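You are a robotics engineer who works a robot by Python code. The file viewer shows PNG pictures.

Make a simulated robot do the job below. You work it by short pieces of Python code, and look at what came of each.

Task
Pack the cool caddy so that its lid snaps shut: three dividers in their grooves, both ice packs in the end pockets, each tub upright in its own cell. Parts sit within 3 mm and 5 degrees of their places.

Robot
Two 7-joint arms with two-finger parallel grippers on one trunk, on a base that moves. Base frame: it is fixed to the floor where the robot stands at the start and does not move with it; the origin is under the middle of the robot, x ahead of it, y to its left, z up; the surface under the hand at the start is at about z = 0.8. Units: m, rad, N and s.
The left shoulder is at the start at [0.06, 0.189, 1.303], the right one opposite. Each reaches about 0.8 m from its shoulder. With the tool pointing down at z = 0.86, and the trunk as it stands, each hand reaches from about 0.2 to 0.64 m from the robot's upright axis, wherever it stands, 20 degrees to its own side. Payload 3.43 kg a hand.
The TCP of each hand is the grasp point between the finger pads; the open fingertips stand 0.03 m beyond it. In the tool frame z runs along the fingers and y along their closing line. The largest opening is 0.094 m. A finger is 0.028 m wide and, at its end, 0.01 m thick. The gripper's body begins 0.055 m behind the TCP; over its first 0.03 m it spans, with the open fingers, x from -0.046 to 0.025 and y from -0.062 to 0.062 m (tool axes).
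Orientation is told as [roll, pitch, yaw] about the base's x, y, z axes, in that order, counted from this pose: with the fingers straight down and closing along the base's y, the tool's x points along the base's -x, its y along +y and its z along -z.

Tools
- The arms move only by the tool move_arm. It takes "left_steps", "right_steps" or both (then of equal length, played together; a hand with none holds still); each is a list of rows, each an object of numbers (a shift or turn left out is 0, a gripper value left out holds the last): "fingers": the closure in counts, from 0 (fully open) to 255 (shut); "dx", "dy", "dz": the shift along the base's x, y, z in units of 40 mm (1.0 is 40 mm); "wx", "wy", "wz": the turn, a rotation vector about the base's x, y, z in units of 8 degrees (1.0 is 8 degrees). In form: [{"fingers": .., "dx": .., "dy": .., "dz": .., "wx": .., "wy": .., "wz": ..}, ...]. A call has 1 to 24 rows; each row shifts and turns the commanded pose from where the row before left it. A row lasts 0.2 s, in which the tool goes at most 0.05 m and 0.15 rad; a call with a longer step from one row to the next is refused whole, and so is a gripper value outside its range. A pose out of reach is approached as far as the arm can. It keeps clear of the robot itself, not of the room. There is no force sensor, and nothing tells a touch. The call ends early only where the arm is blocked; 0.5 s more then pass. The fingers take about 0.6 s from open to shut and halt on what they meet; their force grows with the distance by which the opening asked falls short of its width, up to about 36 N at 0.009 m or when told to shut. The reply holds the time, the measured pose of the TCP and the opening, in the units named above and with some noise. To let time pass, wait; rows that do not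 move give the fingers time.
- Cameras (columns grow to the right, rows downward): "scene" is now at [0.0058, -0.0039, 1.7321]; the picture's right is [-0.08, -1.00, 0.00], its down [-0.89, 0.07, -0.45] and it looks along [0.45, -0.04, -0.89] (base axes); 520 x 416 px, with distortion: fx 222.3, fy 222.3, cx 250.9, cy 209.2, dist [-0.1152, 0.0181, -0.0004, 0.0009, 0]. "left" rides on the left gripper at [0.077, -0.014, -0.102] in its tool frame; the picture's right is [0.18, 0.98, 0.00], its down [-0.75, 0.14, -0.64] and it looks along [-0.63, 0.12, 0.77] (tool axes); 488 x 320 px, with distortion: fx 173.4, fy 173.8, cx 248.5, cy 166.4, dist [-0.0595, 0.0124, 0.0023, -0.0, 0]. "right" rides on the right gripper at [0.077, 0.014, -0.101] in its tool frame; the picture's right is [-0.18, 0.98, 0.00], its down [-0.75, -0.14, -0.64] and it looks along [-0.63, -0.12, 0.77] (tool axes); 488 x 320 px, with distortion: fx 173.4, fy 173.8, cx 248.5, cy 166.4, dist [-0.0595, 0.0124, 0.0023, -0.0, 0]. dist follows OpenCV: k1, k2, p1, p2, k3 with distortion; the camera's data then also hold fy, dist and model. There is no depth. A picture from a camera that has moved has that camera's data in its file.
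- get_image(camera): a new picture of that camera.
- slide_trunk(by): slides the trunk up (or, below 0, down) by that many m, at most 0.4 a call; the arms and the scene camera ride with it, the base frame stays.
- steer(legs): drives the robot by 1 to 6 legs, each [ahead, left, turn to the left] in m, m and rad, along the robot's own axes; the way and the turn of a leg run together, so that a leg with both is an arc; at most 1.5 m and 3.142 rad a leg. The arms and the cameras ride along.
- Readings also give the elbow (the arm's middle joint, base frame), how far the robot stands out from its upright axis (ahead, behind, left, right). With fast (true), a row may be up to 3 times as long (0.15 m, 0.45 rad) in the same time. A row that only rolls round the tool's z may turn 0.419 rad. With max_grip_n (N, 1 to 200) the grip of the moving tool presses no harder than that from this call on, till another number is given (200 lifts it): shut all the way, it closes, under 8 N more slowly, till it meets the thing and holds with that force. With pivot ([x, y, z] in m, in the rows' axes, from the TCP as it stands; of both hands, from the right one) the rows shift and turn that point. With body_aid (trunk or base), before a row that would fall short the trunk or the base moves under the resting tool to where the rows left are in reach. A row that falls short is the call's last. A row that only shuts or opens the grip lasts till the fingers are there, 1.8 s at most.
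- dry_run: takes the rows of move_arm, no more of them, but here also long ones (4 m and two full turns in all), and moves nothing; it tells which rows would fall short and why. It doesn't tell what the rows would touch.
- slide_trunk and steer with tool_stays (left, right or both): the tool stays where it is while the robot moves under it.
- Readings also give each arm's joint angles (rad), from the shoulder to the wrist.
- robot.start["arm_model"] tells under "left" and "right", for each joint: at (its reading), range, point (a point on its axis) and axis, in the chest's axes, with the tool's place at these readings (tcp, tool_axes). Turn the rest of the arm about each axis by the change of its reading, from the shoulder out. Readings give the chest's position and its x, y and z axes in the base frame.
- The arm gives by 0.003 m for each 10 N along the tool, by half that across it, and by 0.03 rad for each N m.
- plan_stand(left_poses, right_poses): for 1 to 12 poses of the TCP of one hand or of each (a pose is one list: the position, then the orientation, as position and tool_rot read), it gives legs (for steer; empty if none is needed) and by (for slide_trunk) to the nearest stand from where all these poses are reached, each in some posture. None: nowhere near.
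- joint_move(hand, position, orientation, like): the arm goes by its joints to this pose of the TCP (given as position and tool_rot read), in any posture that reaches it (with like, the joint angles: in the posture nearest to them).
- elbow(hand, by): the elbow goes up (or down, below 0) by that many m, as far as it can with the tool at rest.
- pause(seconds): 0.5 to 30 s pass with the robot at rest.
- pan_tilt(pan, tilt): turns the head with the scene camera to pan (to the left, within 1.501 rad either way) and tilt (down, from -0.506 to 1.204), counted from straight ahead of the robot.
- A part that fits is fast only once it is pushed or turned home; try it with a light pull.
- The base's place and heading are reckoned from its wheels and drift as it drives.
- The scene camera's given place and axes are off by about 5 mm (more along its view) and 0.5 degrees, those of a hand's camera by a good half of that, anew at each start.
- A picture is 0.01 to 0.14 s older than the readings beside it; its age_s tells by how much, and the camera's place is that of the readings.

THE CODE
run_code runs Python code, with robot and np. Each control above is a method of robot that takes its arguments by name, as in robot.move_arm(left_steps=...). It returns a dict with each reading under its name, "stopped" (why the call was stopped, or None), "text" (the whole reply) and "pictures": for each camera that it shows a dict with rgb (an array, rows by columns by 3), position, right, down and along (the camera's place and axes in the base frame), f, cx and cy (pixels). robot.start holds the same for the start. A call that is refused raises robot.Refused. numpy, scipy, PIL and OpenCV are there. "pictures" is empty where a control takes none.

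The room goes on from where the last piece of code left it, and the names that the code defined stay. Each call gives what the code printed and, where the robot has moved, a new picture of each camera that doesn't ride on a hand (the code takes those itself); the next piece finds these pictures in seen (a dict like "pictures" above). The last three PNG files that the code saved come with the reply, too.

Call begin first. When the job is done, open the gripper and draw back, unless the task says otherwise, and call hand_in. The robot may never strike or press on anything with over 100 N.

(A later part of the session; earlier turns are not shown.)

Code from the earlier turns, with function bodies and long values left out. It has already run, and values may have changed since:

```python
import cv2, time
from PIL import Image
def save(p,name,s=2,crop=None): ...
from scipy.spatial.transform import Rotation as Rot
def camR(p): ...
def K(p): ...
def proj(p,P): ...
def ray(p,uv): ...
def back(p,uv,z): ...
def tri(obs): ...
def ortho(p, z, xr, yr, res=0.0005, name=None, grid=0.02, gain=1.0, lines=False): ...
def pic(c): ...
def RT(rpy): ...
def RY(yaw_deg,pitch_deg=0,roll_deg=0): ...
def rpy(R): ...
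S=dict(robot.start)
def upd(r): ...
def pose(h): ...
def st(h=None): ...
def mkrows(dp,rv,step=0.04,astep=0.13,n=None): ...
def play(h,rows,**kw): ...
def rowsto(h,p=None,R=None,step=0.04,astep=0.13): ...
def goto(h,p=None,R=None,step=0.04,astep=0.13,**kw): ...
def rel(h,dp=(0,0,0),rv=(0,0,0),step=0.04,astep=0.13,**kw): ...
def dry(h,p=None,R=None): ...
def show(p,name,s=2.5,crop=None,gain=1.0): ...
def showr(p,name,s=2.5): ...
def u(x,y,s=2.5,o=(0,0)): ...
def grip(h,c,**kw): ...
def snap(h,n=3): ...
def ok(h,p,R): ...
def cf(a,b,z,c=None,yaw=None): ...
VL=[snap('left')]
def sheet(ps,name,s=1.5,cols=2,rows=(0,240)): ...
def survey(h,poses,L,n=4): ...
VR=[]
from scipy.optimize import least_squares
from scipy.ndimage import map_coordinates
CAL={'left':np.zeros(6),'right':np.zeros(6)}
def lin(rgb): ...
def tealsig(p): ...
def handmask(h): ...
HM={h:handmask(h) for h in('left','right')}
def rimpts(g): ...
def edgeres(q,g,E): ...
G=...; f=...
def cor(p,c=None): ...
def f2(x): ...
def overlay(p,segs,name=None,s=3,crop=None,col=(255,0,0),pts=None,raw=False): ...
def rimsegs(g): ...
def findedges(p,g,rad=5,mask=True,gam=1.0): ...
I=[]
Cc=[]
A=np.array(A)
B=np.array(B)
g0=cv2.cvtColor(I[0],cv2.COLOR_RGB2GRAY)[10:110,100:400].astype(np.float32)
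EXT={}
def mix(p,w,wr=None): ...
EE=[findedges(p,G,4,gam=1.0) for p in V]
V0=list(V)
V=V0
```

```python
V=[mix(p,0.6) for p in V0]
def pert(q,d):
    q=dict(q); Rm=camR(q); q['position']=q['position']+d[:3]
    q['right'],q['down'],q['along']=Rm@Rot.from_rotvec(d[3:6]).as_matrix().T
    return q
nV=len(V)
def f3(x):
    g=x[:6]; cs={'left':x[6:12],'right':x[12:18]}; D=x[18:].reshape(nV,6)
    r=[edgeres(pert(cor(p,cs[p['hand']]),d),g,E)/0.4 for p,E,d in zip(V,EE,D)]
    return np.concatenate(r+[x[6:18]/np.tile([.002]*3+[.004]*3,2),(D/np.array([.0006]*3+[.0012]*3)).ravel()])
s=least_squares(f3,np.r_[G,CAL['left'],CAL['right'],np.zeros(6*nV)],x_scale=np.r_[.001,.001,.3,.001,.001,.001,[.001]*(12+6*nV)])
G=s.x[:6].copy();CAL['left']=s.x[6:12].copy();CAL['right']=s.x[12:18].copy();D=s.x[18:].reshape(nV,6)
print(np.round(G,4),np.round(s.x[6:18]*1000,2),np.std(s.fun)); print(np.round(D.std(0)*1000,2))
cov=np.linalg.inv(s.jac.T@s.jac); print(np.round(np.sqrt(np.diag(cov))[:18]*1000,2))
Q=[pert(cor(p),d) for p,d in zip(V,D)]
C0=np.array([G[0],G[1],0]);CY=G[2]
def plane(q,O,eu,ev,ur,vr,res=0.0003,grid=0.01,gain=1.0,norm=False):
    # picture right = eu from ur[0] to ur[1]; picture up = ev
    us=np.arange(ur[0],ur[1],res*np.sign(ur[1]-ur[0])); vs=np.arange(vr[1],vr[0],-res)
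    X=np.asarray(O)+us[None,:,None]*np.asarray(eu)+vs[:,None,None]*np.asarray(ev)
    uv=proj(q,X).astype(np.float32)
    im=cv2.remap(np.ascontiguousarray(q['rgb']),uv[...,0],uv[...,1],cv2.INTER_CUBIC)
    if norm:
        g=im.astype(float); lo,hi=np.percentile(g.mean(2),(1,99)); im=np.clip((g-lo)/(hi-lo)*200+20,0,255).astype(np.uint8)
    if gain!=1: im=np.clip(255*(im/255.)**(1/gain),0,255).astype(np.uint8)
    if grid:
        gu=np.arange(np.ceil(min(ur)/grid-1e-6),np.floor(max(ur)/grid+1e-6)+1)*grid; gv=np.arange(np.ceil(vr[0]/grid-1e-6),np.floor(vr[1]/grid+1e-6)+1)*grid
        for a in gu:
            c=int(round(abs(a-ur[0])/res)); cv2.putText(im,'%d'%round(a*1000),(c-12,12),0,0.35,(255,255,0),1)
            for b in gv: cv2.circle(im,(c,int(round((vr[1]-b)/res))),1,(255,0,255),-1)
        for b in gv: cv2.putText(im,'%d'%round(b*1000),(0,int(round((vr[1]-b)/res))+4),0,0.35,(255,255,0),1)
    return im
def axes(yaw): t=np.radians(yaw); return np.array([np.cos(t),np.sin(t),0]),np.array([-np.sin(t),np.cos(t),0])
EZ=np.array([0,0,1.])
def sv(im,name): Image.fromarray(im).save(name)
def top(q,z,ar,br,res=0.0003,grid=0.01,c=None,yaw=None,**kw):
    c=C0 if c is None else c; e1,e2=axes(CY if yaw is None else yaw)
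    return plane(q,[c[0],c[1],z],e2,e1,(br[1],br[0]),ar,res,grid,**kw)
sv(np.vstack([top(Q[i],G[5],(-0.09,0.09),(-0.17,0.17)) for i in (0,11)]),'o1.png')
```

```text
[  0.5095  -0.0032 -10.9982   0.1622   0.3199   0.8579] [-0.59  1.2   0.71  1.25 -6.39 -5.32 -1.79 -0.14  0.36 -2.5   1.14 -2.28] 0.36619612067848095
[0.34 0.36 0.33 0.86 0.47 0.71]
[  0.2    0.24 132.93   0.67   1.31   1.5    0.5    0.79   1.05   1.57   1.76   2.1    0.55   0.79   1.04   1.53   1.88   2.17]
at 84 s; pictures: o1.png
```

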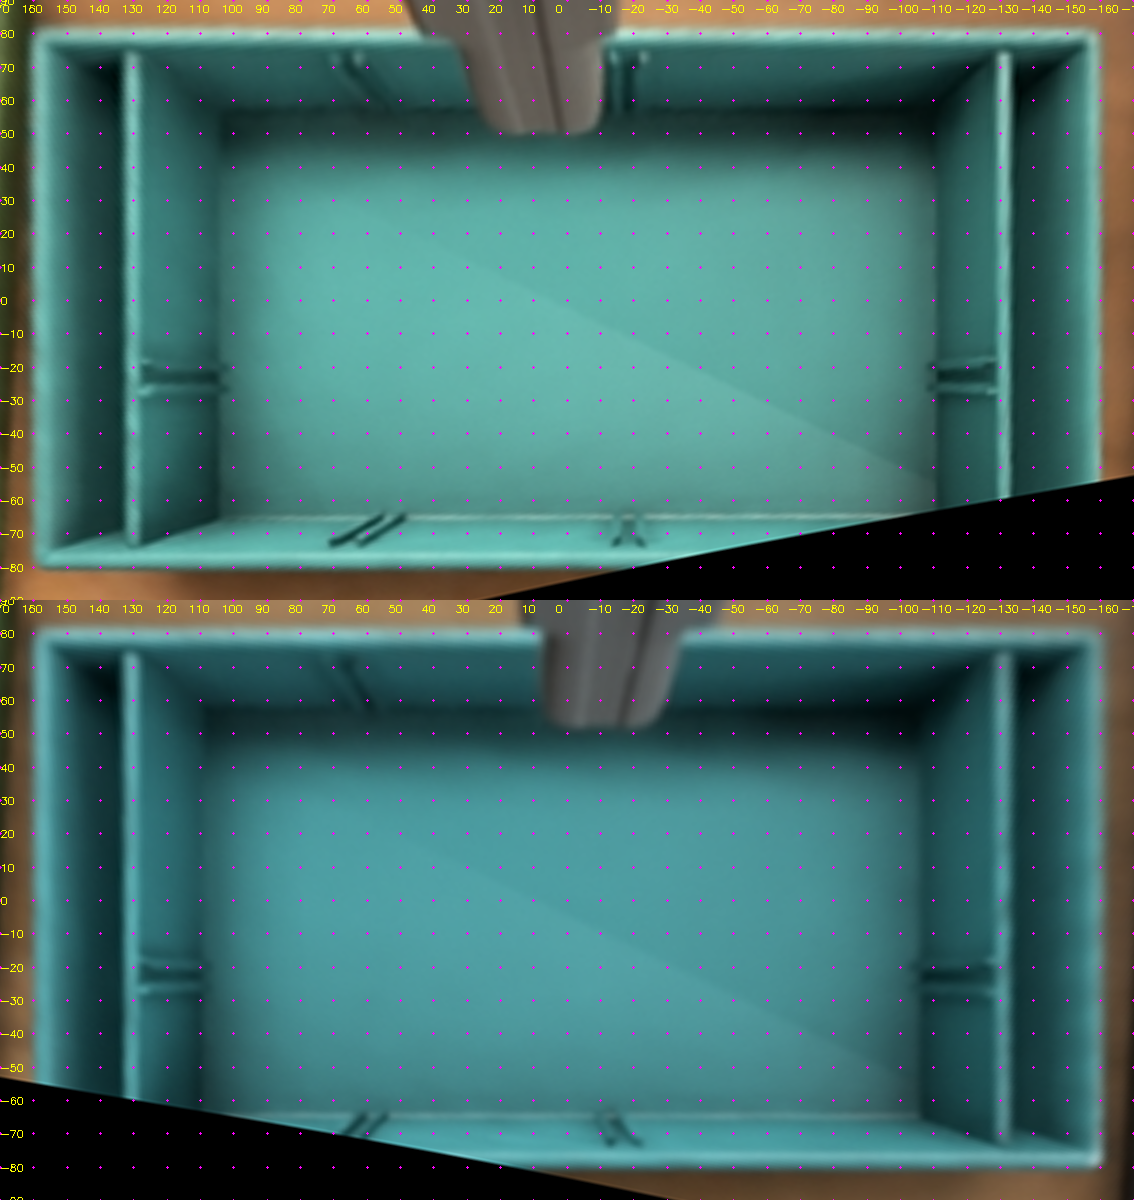

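```python
e1,e2=axes(CY)
ims=[]
for i in (1,2,4,8,10): ims.append(plane(Q[i],C0+e1*0.0755,e2,EZ,(0.165,-0.165),(0.795,0.865),0.0003,gain=1.4))
sv(np.vstack(ims),'o1.png')
ims=[]
for i in (0,5,8,14,17): ims.append(plane(Q[i],C0-e1*0.0755,e2,EZ,(0.165,-0.165),(0.795,0.865),0.0003,gain=1.0))
sv(np.vstack(ims),'o2.png')
ims=[]
for i,j in ((0,0),(2,2),(10,10),(8,17)): ims.append(np.hstack([plane(Q[i],C0+e2*0.128,e1,EZ,(-0.085,0.085),(0.795,0.865),0.0003,gain=1.3),plane(Q[j],C0-e2*0.128,e1,EZ,(-0.085,0.085),(0.795,0.865),0.0003,gain=1.3)]))
sv(np.vstack(ims),'o3.png')
```

```text
at 84 s; pictures: o1.png, o2.png, o3.png
```

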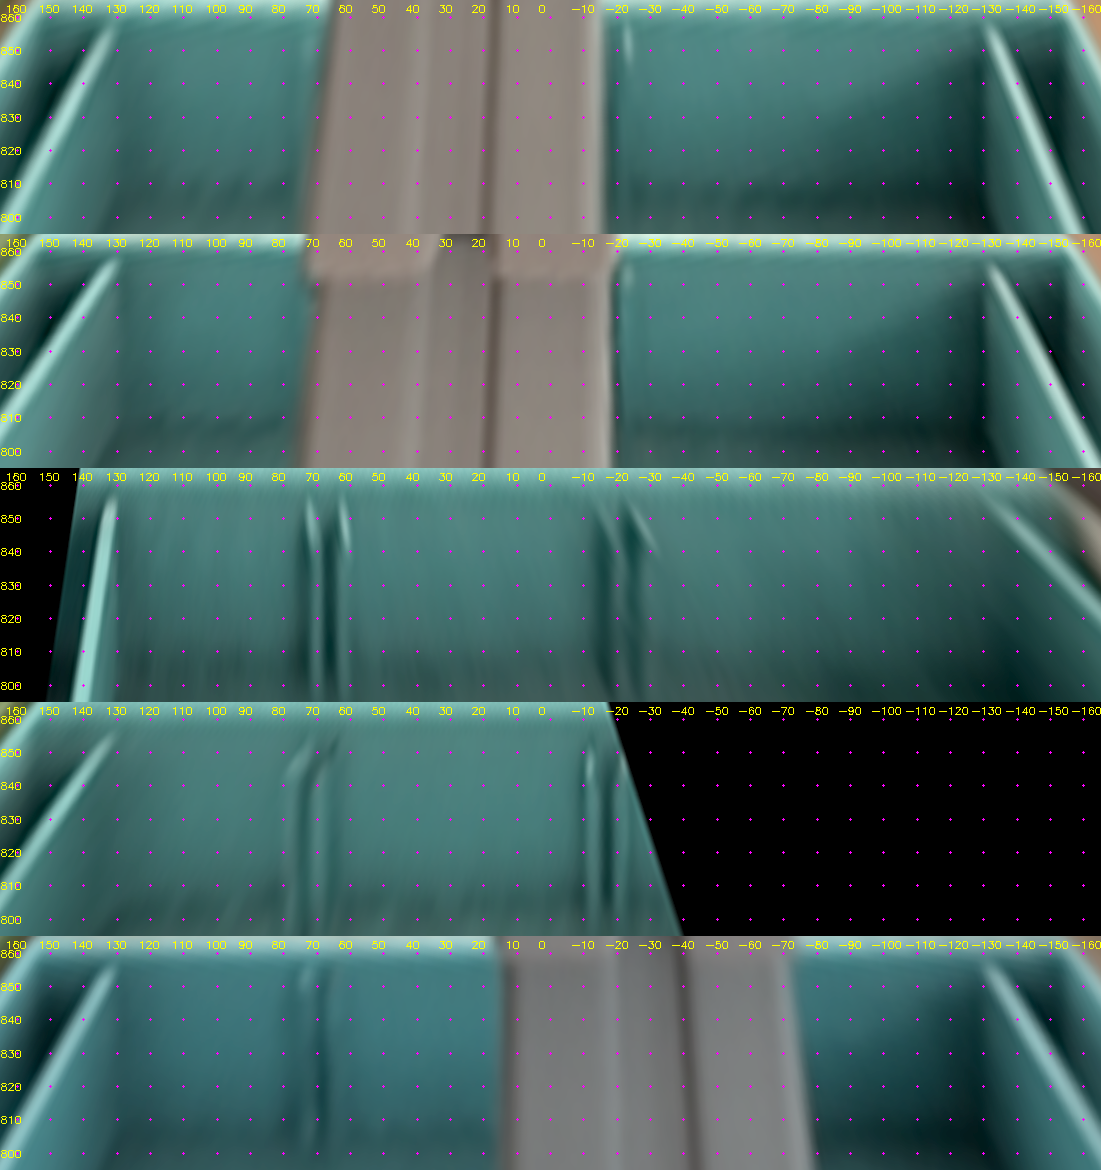

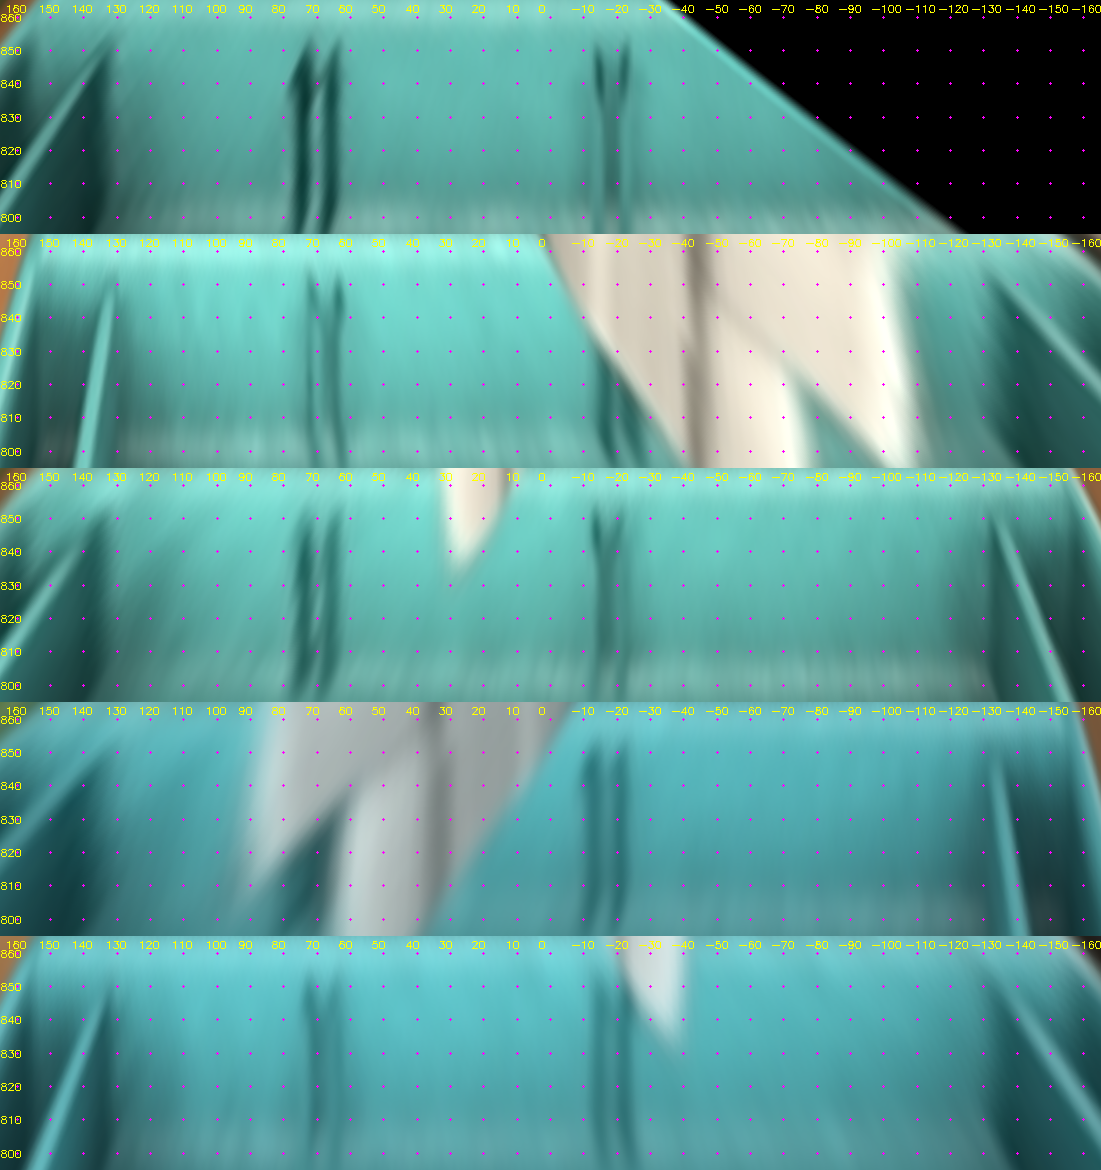

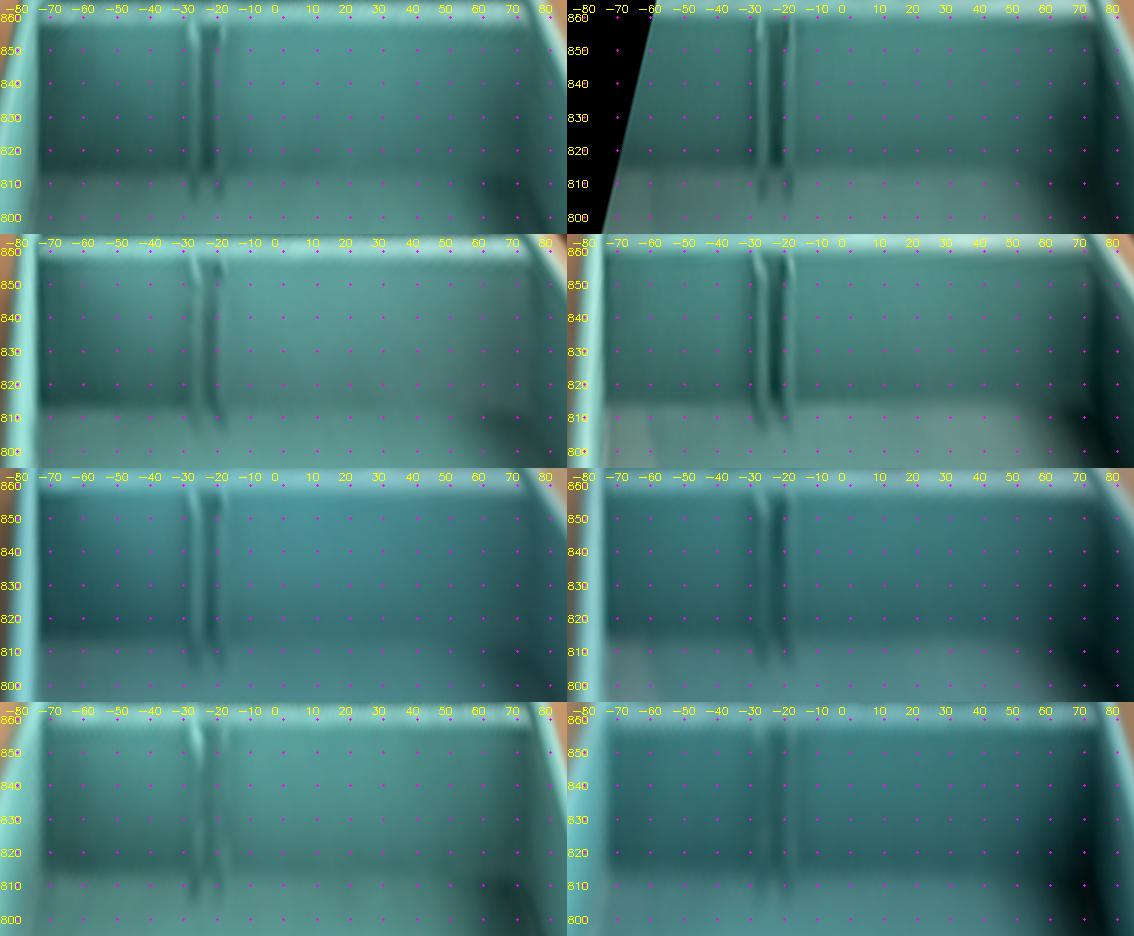

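```python
def snap(h,n=4,settle=0.6):
    if settle: upd(robot.pause(seconds=max(0.5,settle)))
    ims=[pic(h) for i in range(n)]
    q=dict(ims[-1]); q['rgb']=np.clip(np.mean([i['rgb'].astype(float) for i in ims],0)+0.5,0,255).astype(np.uint8)
    U,_,Vt=np.linalg.svd(camR(q)); q['right'],q['down'],q['along']=U@Vt
    q['hand']=h
    if h=='scene': return q
    q['tcp'],q['Rt']=pose(h); q['S']={k:v for k,v in S.items() if k not in('arm_model','text')}
    raw=dict(q); q=cor(mix(q,0.6)); q['raw']=raw
    return q
def overlay(q,segs,name=None,s=3,crop=None,col=(255,0,0),pts=None,gain=1.0):
    im=q['rgb']; o=np.array([0,0])
    if crop: im=im[crop[1]:crop[3],crop[0]:crop[2]]; o=np.array(crop[:2])
    im=cv2.resize(np.ascontiguousarray(im),None,fx=s,fy=s,interpolation=cv2.INTER_CUBIC)
    if gain!=1: im=np.clip(255*(im/255.)**(1/gain),0,255).astype(np.uint8)
    for sg in segs:
        a,b=sg[:2]; X=np.linspace(a,b,20); uv=(proj(q,X)-o+0.5)*s-0.5
        if (uv<-5000).any(): continue
        cv2.polylines(im,[np.round(uv*16).astype(np.int32)],False,sg[2] if len(sg)>2 else col,1,cv2.LINE_AA,4)
    if pts is not None:
        for a in pts: cv2.circle(im,tuple(np.round(((a-o+0.5)*s-0.5)).astype(int)),1,(255,255,0),-1)
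    if name: Image.fromarray(im).save(name)
    return im
def survey(h,poses,L,n=4):
    for p_,R_ in poses:
        o,t=ok(h,p_,R_)
        if not o: print(t); continue
        goto(h,p_,R_); L.append(snap(h,n))
        print(len(L)-1,np.round(pose(h)[0]-p_,4),S[h+'_joint angles'])
VT=[]
survey('right',[([0.47,-0.17,1.0],RY(-100,0,-5)),([0.52,-0.225,1.02],RY(-12,8)),([0.50,-0.265,1.02],RY(-12,8)),([0.42,-0.245,1.0],RY(-12,10)),([0.45,-0.33,1.01],RY(75,0,10)),([0.53,-0.36,1.02],RY(-12,3)),([0.42,-0.47,1.02],RY(-12,3))],VT)
sheet(VT[:4],'sh.png');sheet(VT[4:],'sh2.png')
```

```text
0 [-0.0007 -0.0011  0.0023] [-0.084, 0.675, 0.295, 1.602, 0.009, 0.656, 1.573]
1 [-0.0014 -0.0002  0.    ] [0.009, 0.869, 0.173, 1.29, -0.003, 0.951, -0.033]
2 [ 0.0016  0.0015 -0.0018] [0.094, 0.845, 0.188, 1.318, -0.021, 0.93, -0.115]
3 [-0.0021 -0.0014  0.0015] [0.119, 0.63, 0.34, 1.641, -0.035, 0.696, -0.126]
4 [0.0012 0.0005 0.0018] [0.26, 0.813, 0.227, 1.367, -0.052, 0.904, -1.777]
right hand would fall short: row 4 (row 4: joint 6 at its end (1 is at the shoulder); short by 0.015 m and 0.227 rad; the last pose is in reach with the trunk moved by 0.05 m; with body_aid the robot looks for a place from which the rows are in reach)
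5 [ 0.     -0.0014 -0.0014] [0.543, 0.922, 0.171, 1.169, -0.035, 0.918, -0.562]
at 101 s; pictures: scene, sh.png, sh2.png
```

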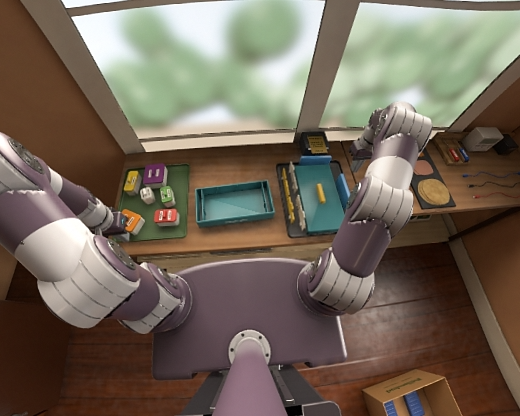

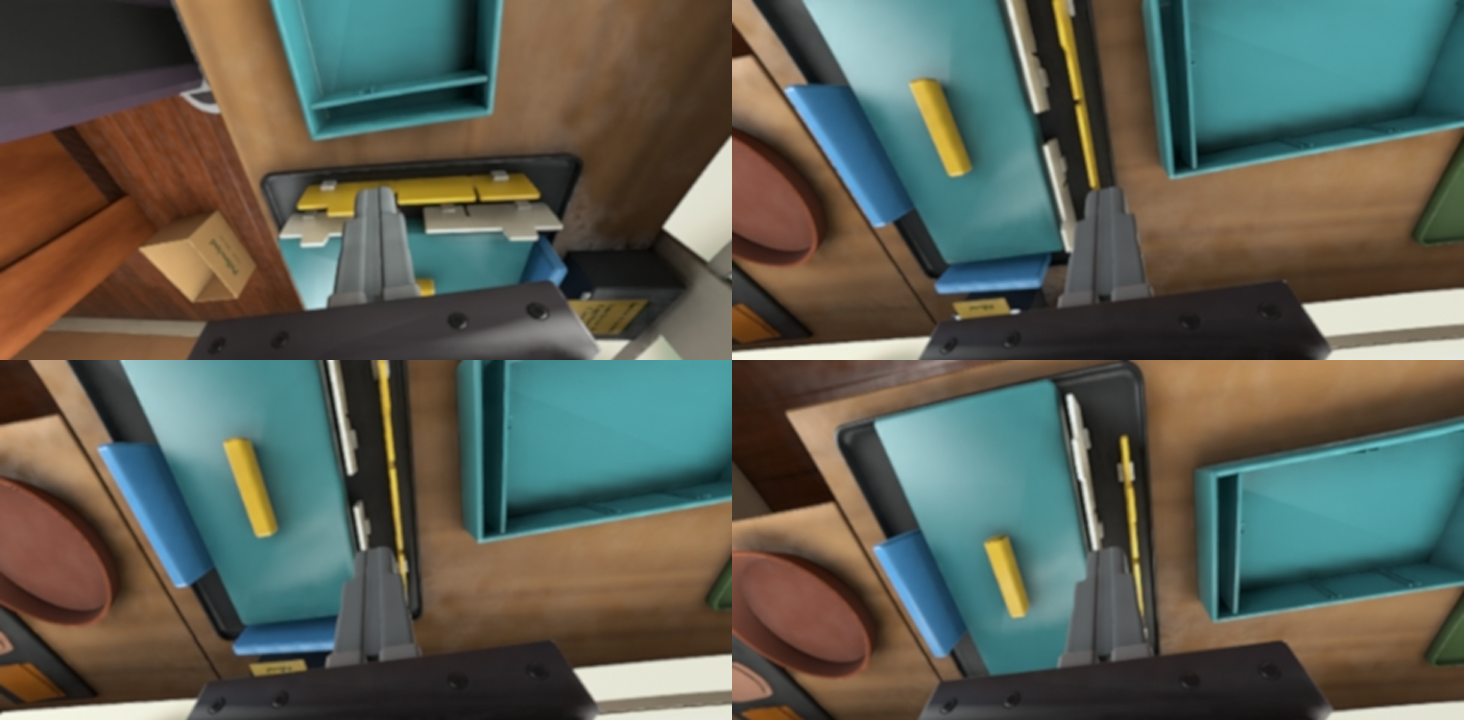

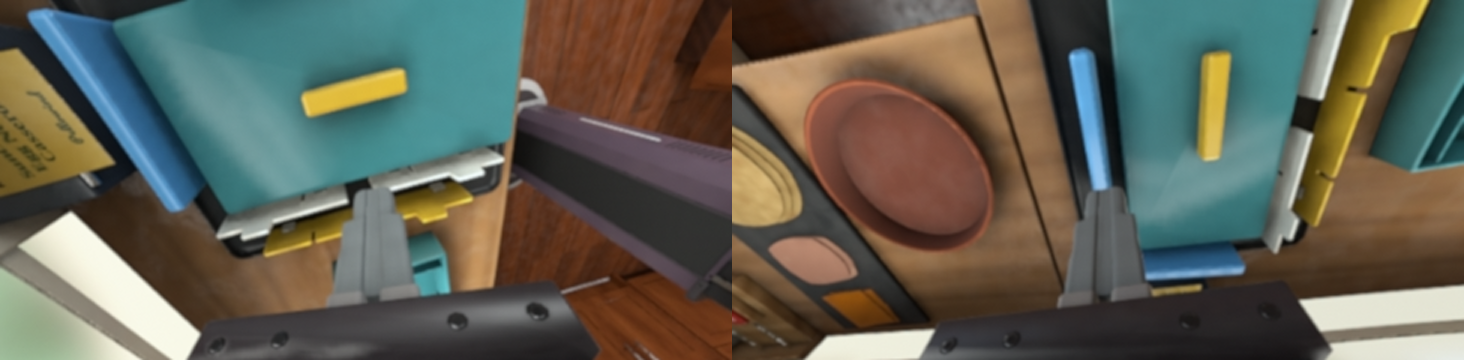

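```python
TY=-11.0
sv(np.hstack([top(VT[i],0.858,(-0.28,0.17),(-0.30,-0.19),res=0.0004,c=C0,yaw=CY) for i in (1,2,3,0)]),'o1.png')
for i in range(6): print(i,np.round([(VT[i]['position']-C0)@e1,(VT[i]['position']-C0)@e2,VT[i]['position'][2]],4))
```

```text
0 [ 0.0131 -0.0954  1.1021]
1 [-0.0099 -0.2015  1.1305]
2 [-0.0196 -0.2431  1.1295]
3 [-0.1021 -0.2425  1.1145]
4 [ 0.0044 -0.4083  1.1132]
5 [-0.0707 -0.4619  1.1237]
at 101 s; pictures: o1.png
```

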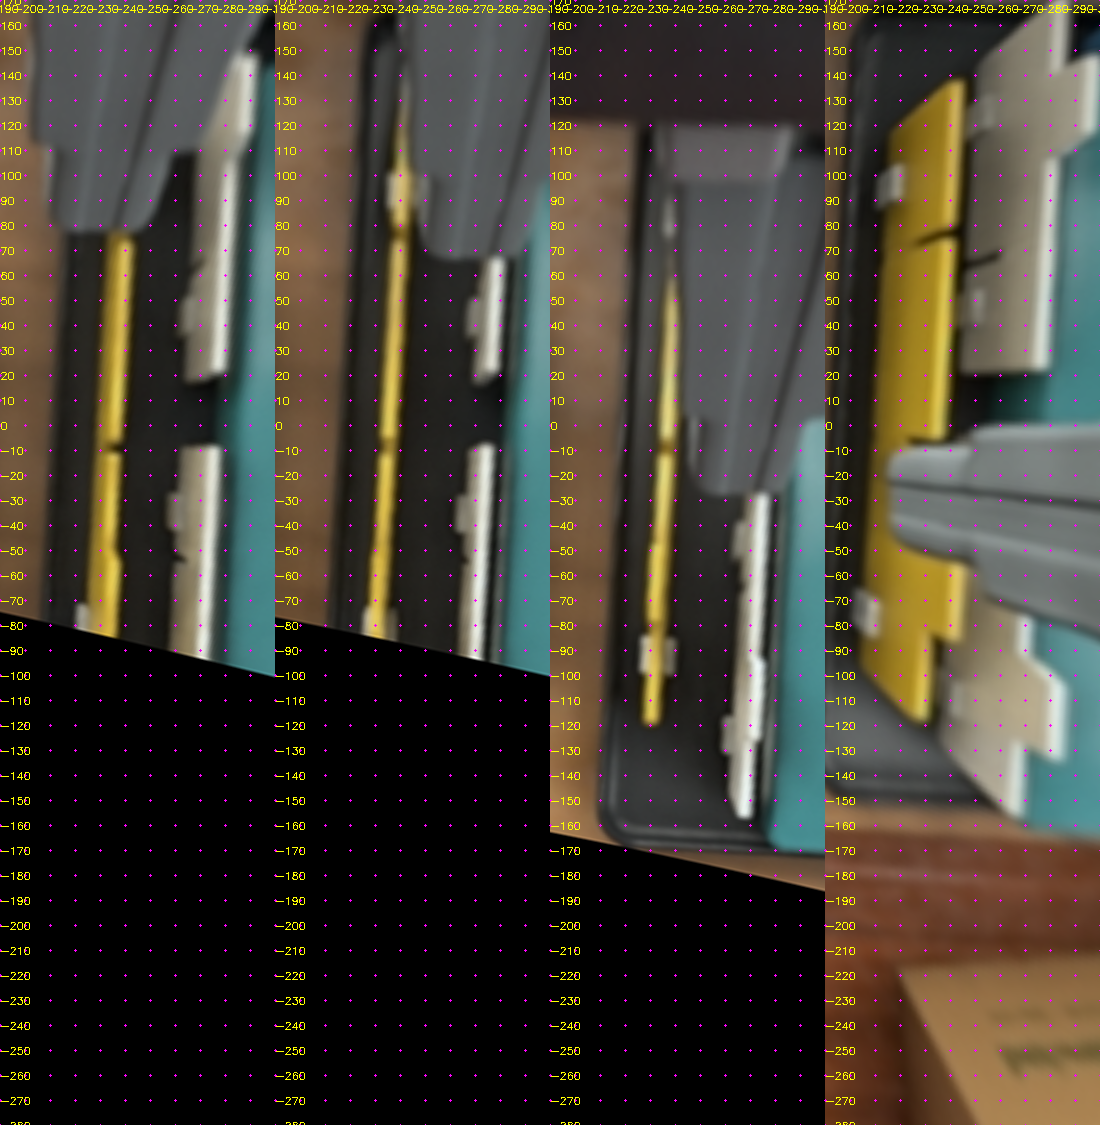

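```python
TY=-13.7; T0=cf(0.0,-0.2357,0); t1,t2=axes(TY)
sv(np.vstack([plane(q,T0+t2*0.002,t1,EZ,(-0.17,0.18),(0.795,0.895),0.0003) for q in (Q[1],Q[2],Q[5],Q[9])]),'o1.png')
sv(np.vstack([plane(q,T0-t2*0.0365,t1,EZ,(-0.17,0.18),(0.795,0.895),0.0003) for q in (Q[1],Q[5],VT[0],Q[9])]),'o2.png')
```

```text
at 101 s; pictures: o1.png, o2.png
```

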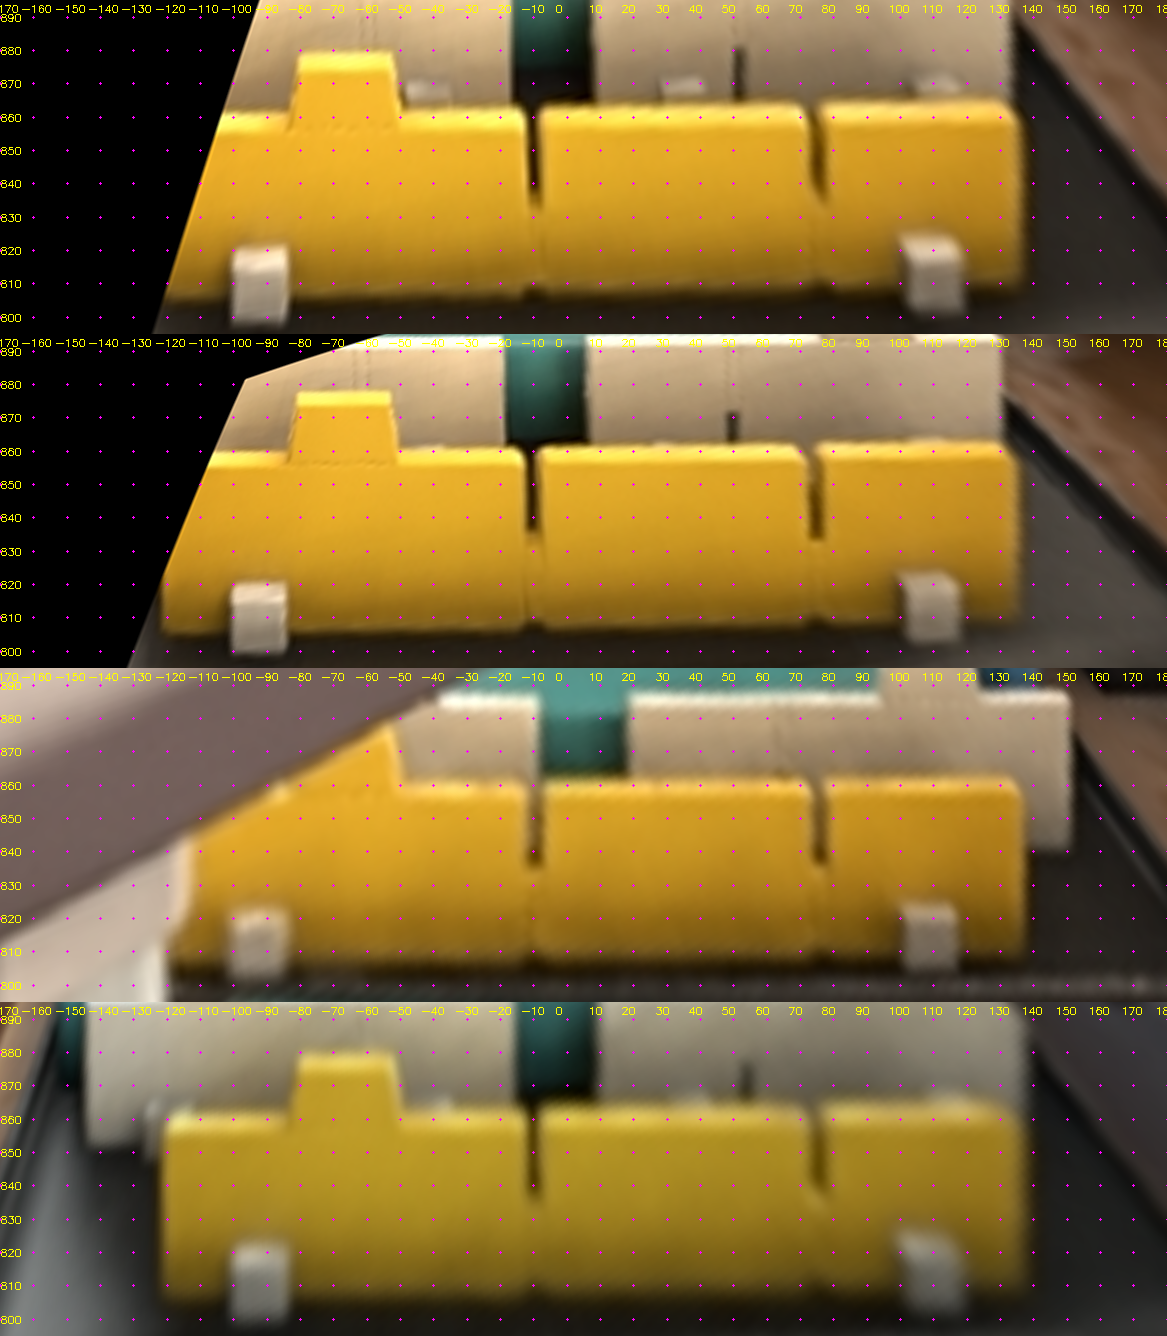

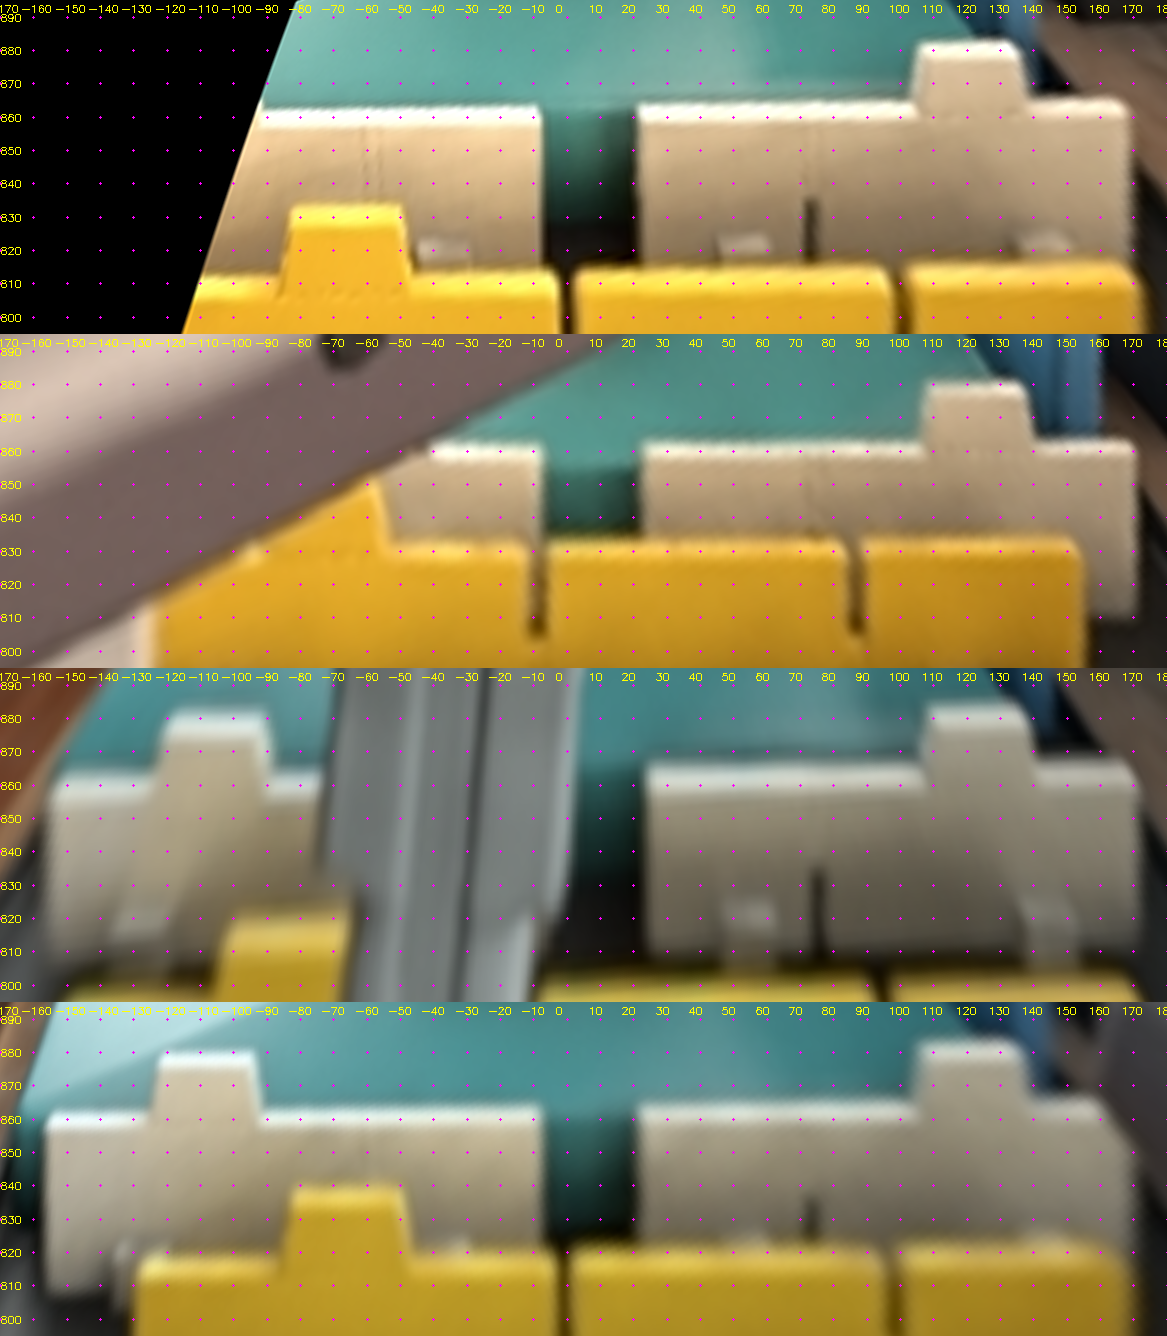

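```python
CMD={}
def sync(h):
    upd(robot.pause(seconds=0.5)); p=pic(h); t,M=EXT[h]
    Rm=M.T@camR(p); Rc=Rm.T; U,_,Vt=np.linalg.svd(Rc); Rc=U@Vt; pc=p['position']-Rc@t
    p0,Rr=pose(h); CMD[h]=[(p0+pc)/2,Rot.from_matrix([Rr,Rc]).mean().as_matrix()]
def meas(h,q=None):
    p=pic(h) if q is None else q['raw']; t,M=EXT[h]
    Rc=camR(p).T@M; U,_,Vt=np.linalg.svd(Rc); Rc=U@Vt; pc=p['position']-Rc@t
    p0,Rr=pose(h) if q is None else (q['tcp'],q['Rt'])
    return 0.6*p0+0.4*pc,Rot.from_matrix([Rr,Rc]).mean(weights=[.6,.4]).as_matrix()
LOG={'left':[],'right':[]}
def mv(h,p=None,R=None,step=0.04,astep=0.13,dp=None,quiet=False,fingers=None,**kw):
    p0,Rc=CMD[h]
    if dp is not None: p=p0+np.asarray(dp,float)
    p=p0 if p is None else np.asarray(p,float); R=Rc if R is None else R
    rows=mkrows(p-p0,Rot.from_matrix(R@Rc.T).as_rotvec(),step,astep)
    if fingers is not None: rows[0]['fingers']=fingers
    r=play(h,rows,**kw)
    short='out of reach' in r['text'] or r['stopped']
    if short:
        print('SHORT',[l for l in r['text'].split('\n') if 'reach' in l or 'block' in l or 'stop' in l],r['stopped']); sync(h)
    else: CMD[h]=[p,R]
    pm,Rm=meas(h); e=np.r_[(pm-p)*1000,np.degrees(Rot.from_matrix(Rm@R.T).as_rotvec())]
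    if not short: LOG[h].append(e)
    if not quiet: print(h,'at',np.round(pm,4),'err mm/deg',np.round(e,2),'w',S[h+'_gripper_width'])
    return not short
def W2C(w): return int(round(np.clip(255*(1-w/0.094),0,255)))
sync('right');sync('left')
gy=T0+t1*0.0075
mv('right',[0.45,-0.33,1.0],RY(TY),fingers=W2C(0.022))
mv('right',gy+EZ*0.98)
mv('right',gy+EZ*0.95)
mv('right',gy+EZ*0.925)
q=snap('right')
def ysegs(T,yaw,s0=-0.122,s1=0.137,z0=0.806,z1=0.858):
    a,b=axes(yaw); A=T+a*s0;B=T+a*s1
    return [(A+EZ*z1,B+EZ*z1),(A+EZ*z0,B+EZ*z0,(0,0,255))]
overlay(q,ysegs(T0,TY),'o1.png',4,(130,0,370,220))
```

```text
right at [ 0.4515 -0.3291  0.9961] err mm/deg [ 1.52  0.9  -3.93 -0.13 -0.07 -0.36] w 0.022
right at [ 0.4719 -0.2376  0.9779] err mm/deg [ 0.07 -1.32 -2.11 -0.29  0.   -0.36] w 0.022
right at [ 0.474  -0.2384  0.9502] err mm/deg [ 2.11 -2.05  0.25 -0.11 -0.03 -0.38] w 0.022
right at [ 0.4725 -0.238   0.9243] err mm/deg [ 0.68 -1.67 -0.67 -0.15 -0.05 -0.4 ] w 0.022
at 108 s; pictures: scene, o1.png
```

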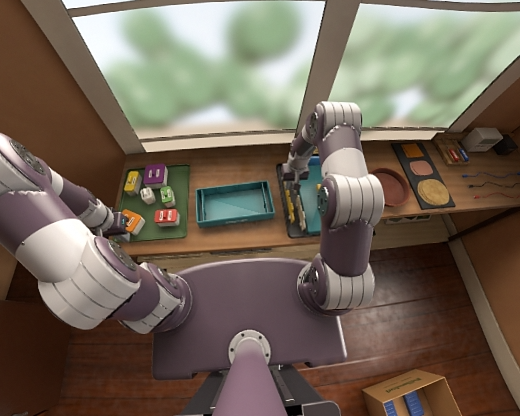

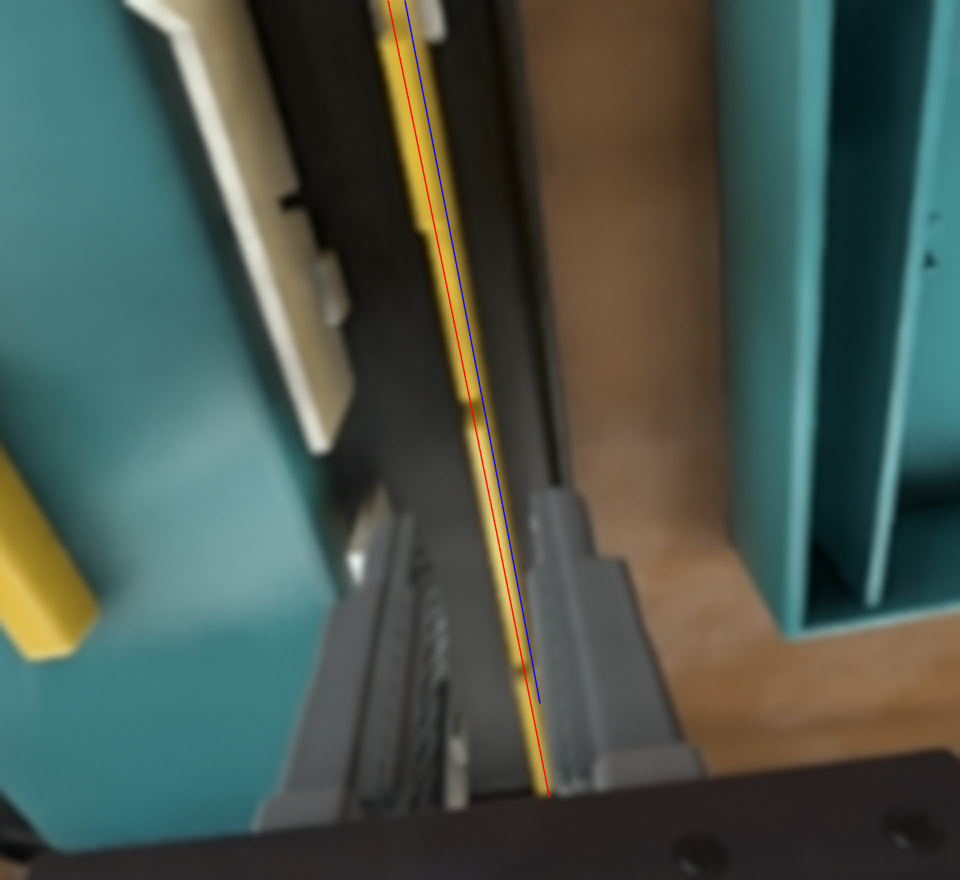

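```python
def toolcam(h,rgb=None,like=None):
    t,M=EXT[h]; q=dict(like['raw']); q['position']=t.copy(); q['right'],q['down'],q['along']=M; return cor(q)
def fsegs(w):
    out=[]
    for sgn in(-1,1):
        y=sgn*w/2
        out+= [(np.array([0.014,y,0.03]),np.array([0.014,y,-0.04])),(np.array([0.014,y,0.03]),np.array([-0.014,y,0.03])),(np.array([0.014,y,0.03]),np.array([0.014,y+sgn*0.01,0.03]))]
    return out
qt=toolcam('right',like=q)
a=overlay(qt,fsegs(0.022),None,7,(190,105,320,215),gain=1.3)
qq=dict(VT[1]); qt=toolcam('right',like=qq); b=overlay(qt,fsegs(0.0),None,7,(190,105,320,215),gain=1.3)
sv(np.hstack([a,b]),'o1.png')
qq=dict(raw=V0[0]); qt=toolcam('left',like=qq); b=overlay(qt,fsegs(0.0),None,7,(190,105,320,215),gain=1.3)
qq=dict(raw=V0[5]); qt=toolcam('left',like=qq); a=overlay(qt,fsegs(0.0),None,7,(190,105,320,215),gain=1.0)
sv(np.hstack([a,b]),'o2.png')
```

```text
at 108 s; pictures: o1.png, o2.png
```

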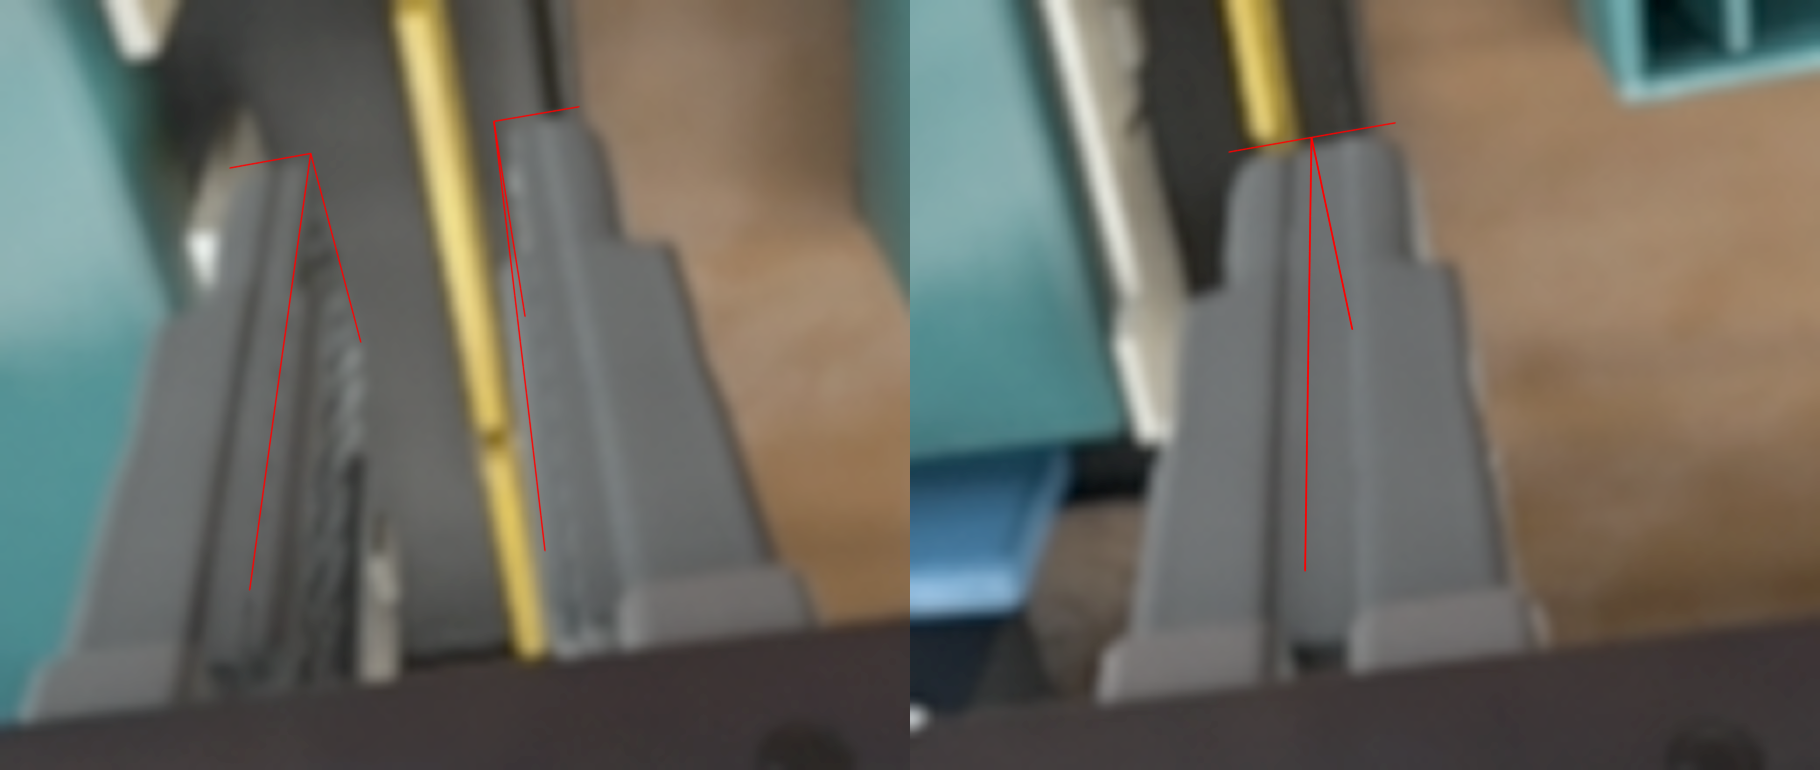

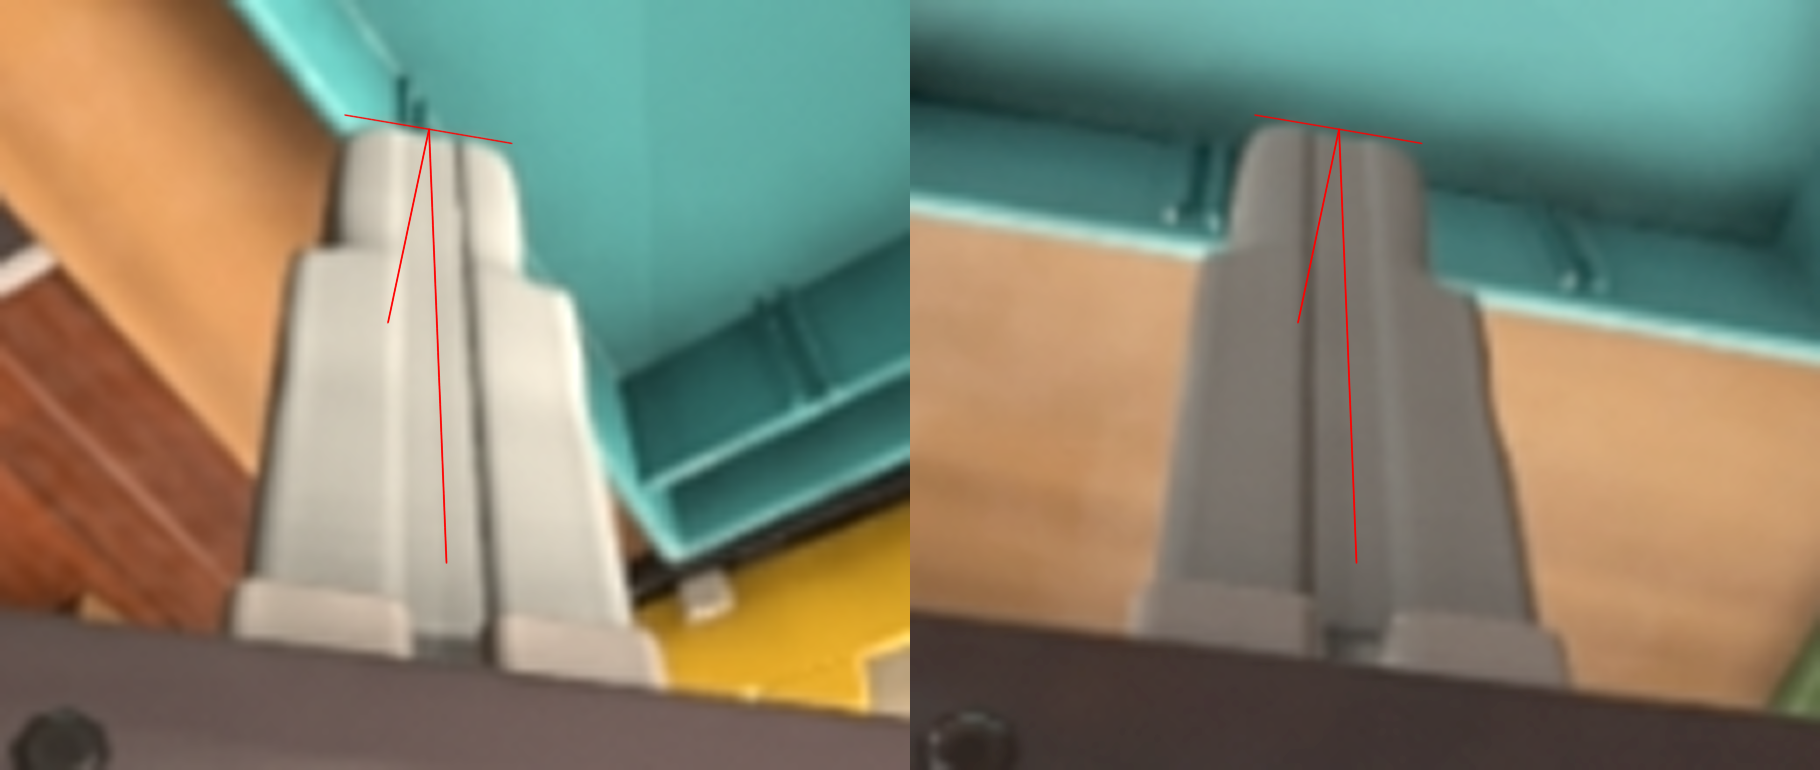

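```python
def trim(h,gain=0.6,pos=True):
    upd(robot.pause(seconds=0.5)); pm,Rm=meas(h); p,R=CMD[h]
    e=pm-p; w=Rot.from_matrix(Rm@R.T).as_rotvec()
    CMD[h]=[p+gain*e*pos,Rot.from_rotvec(gain*w).as_matrix()@R]
    print('  trim',np.round(e*1000,2),np.round(np.degrees(w),2))
    return p,R
def fine(h,p=None,R=None,n=1,gain=0.6,**kw):
    if p is not None or R is not None: mv(h,p,R,quiet=True,**kw)
    for i in range(n):
        p,R=trim(h,gain); mv(h,p,R,quiet=i<n-1)
fine('right',n=1,gain=0.8)
fine('right',gy+EZ*0.90,RY(TY),n=2,gain=0.5)
mv('right',gy+EZ*0.88,step=0.015)
fine('right',gy+EZ*0.862,step=0.015,gain=0.4)
q=snap('right')
overlay(q,ysegs(T0,TY),'o1.png',4,(130,0,370,220))
print(np.round(q['tcp']-gy,4))
```

```text
trim [ 1.54 -1.1  -0.26] [-0.12 -0.05 -0.36]
right at [ 0.4725 -0.2354  0.9256] err mm/deg [ 0.64  0.9   0.64 -0.23  0.08  0.14] w 0.022
  trim [ 0.14  2.15 -0.17] [-0.2   0.07  0.07]
  trim [-0.43  1.39 -0.9 ] [-0.2   0.06  0.09]
right at [ 0.4718 -0.2369  0.9006] err mm/deg [-0.02 -0.61  0.61 -0.2   0.05  0.06] w 0.022
right at [ 0.4723 -0.2363  0.8805] err mm/deg [ 0.47  0.05  0.52 -0.19  0.09  0.06] w 0.022
  trim [ 1.61 -0.67  0.99] [-0.18  0.1   0.07]
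right at [ 0.4713 -0.237   0.8621] err mm/deg [-0.59 -0.63  0.14  0.28 -0.04  0.13] w 0.022
[-0.0001 -0.0006  0.8624]
at 115 s; pictures: scene, o1.png
```

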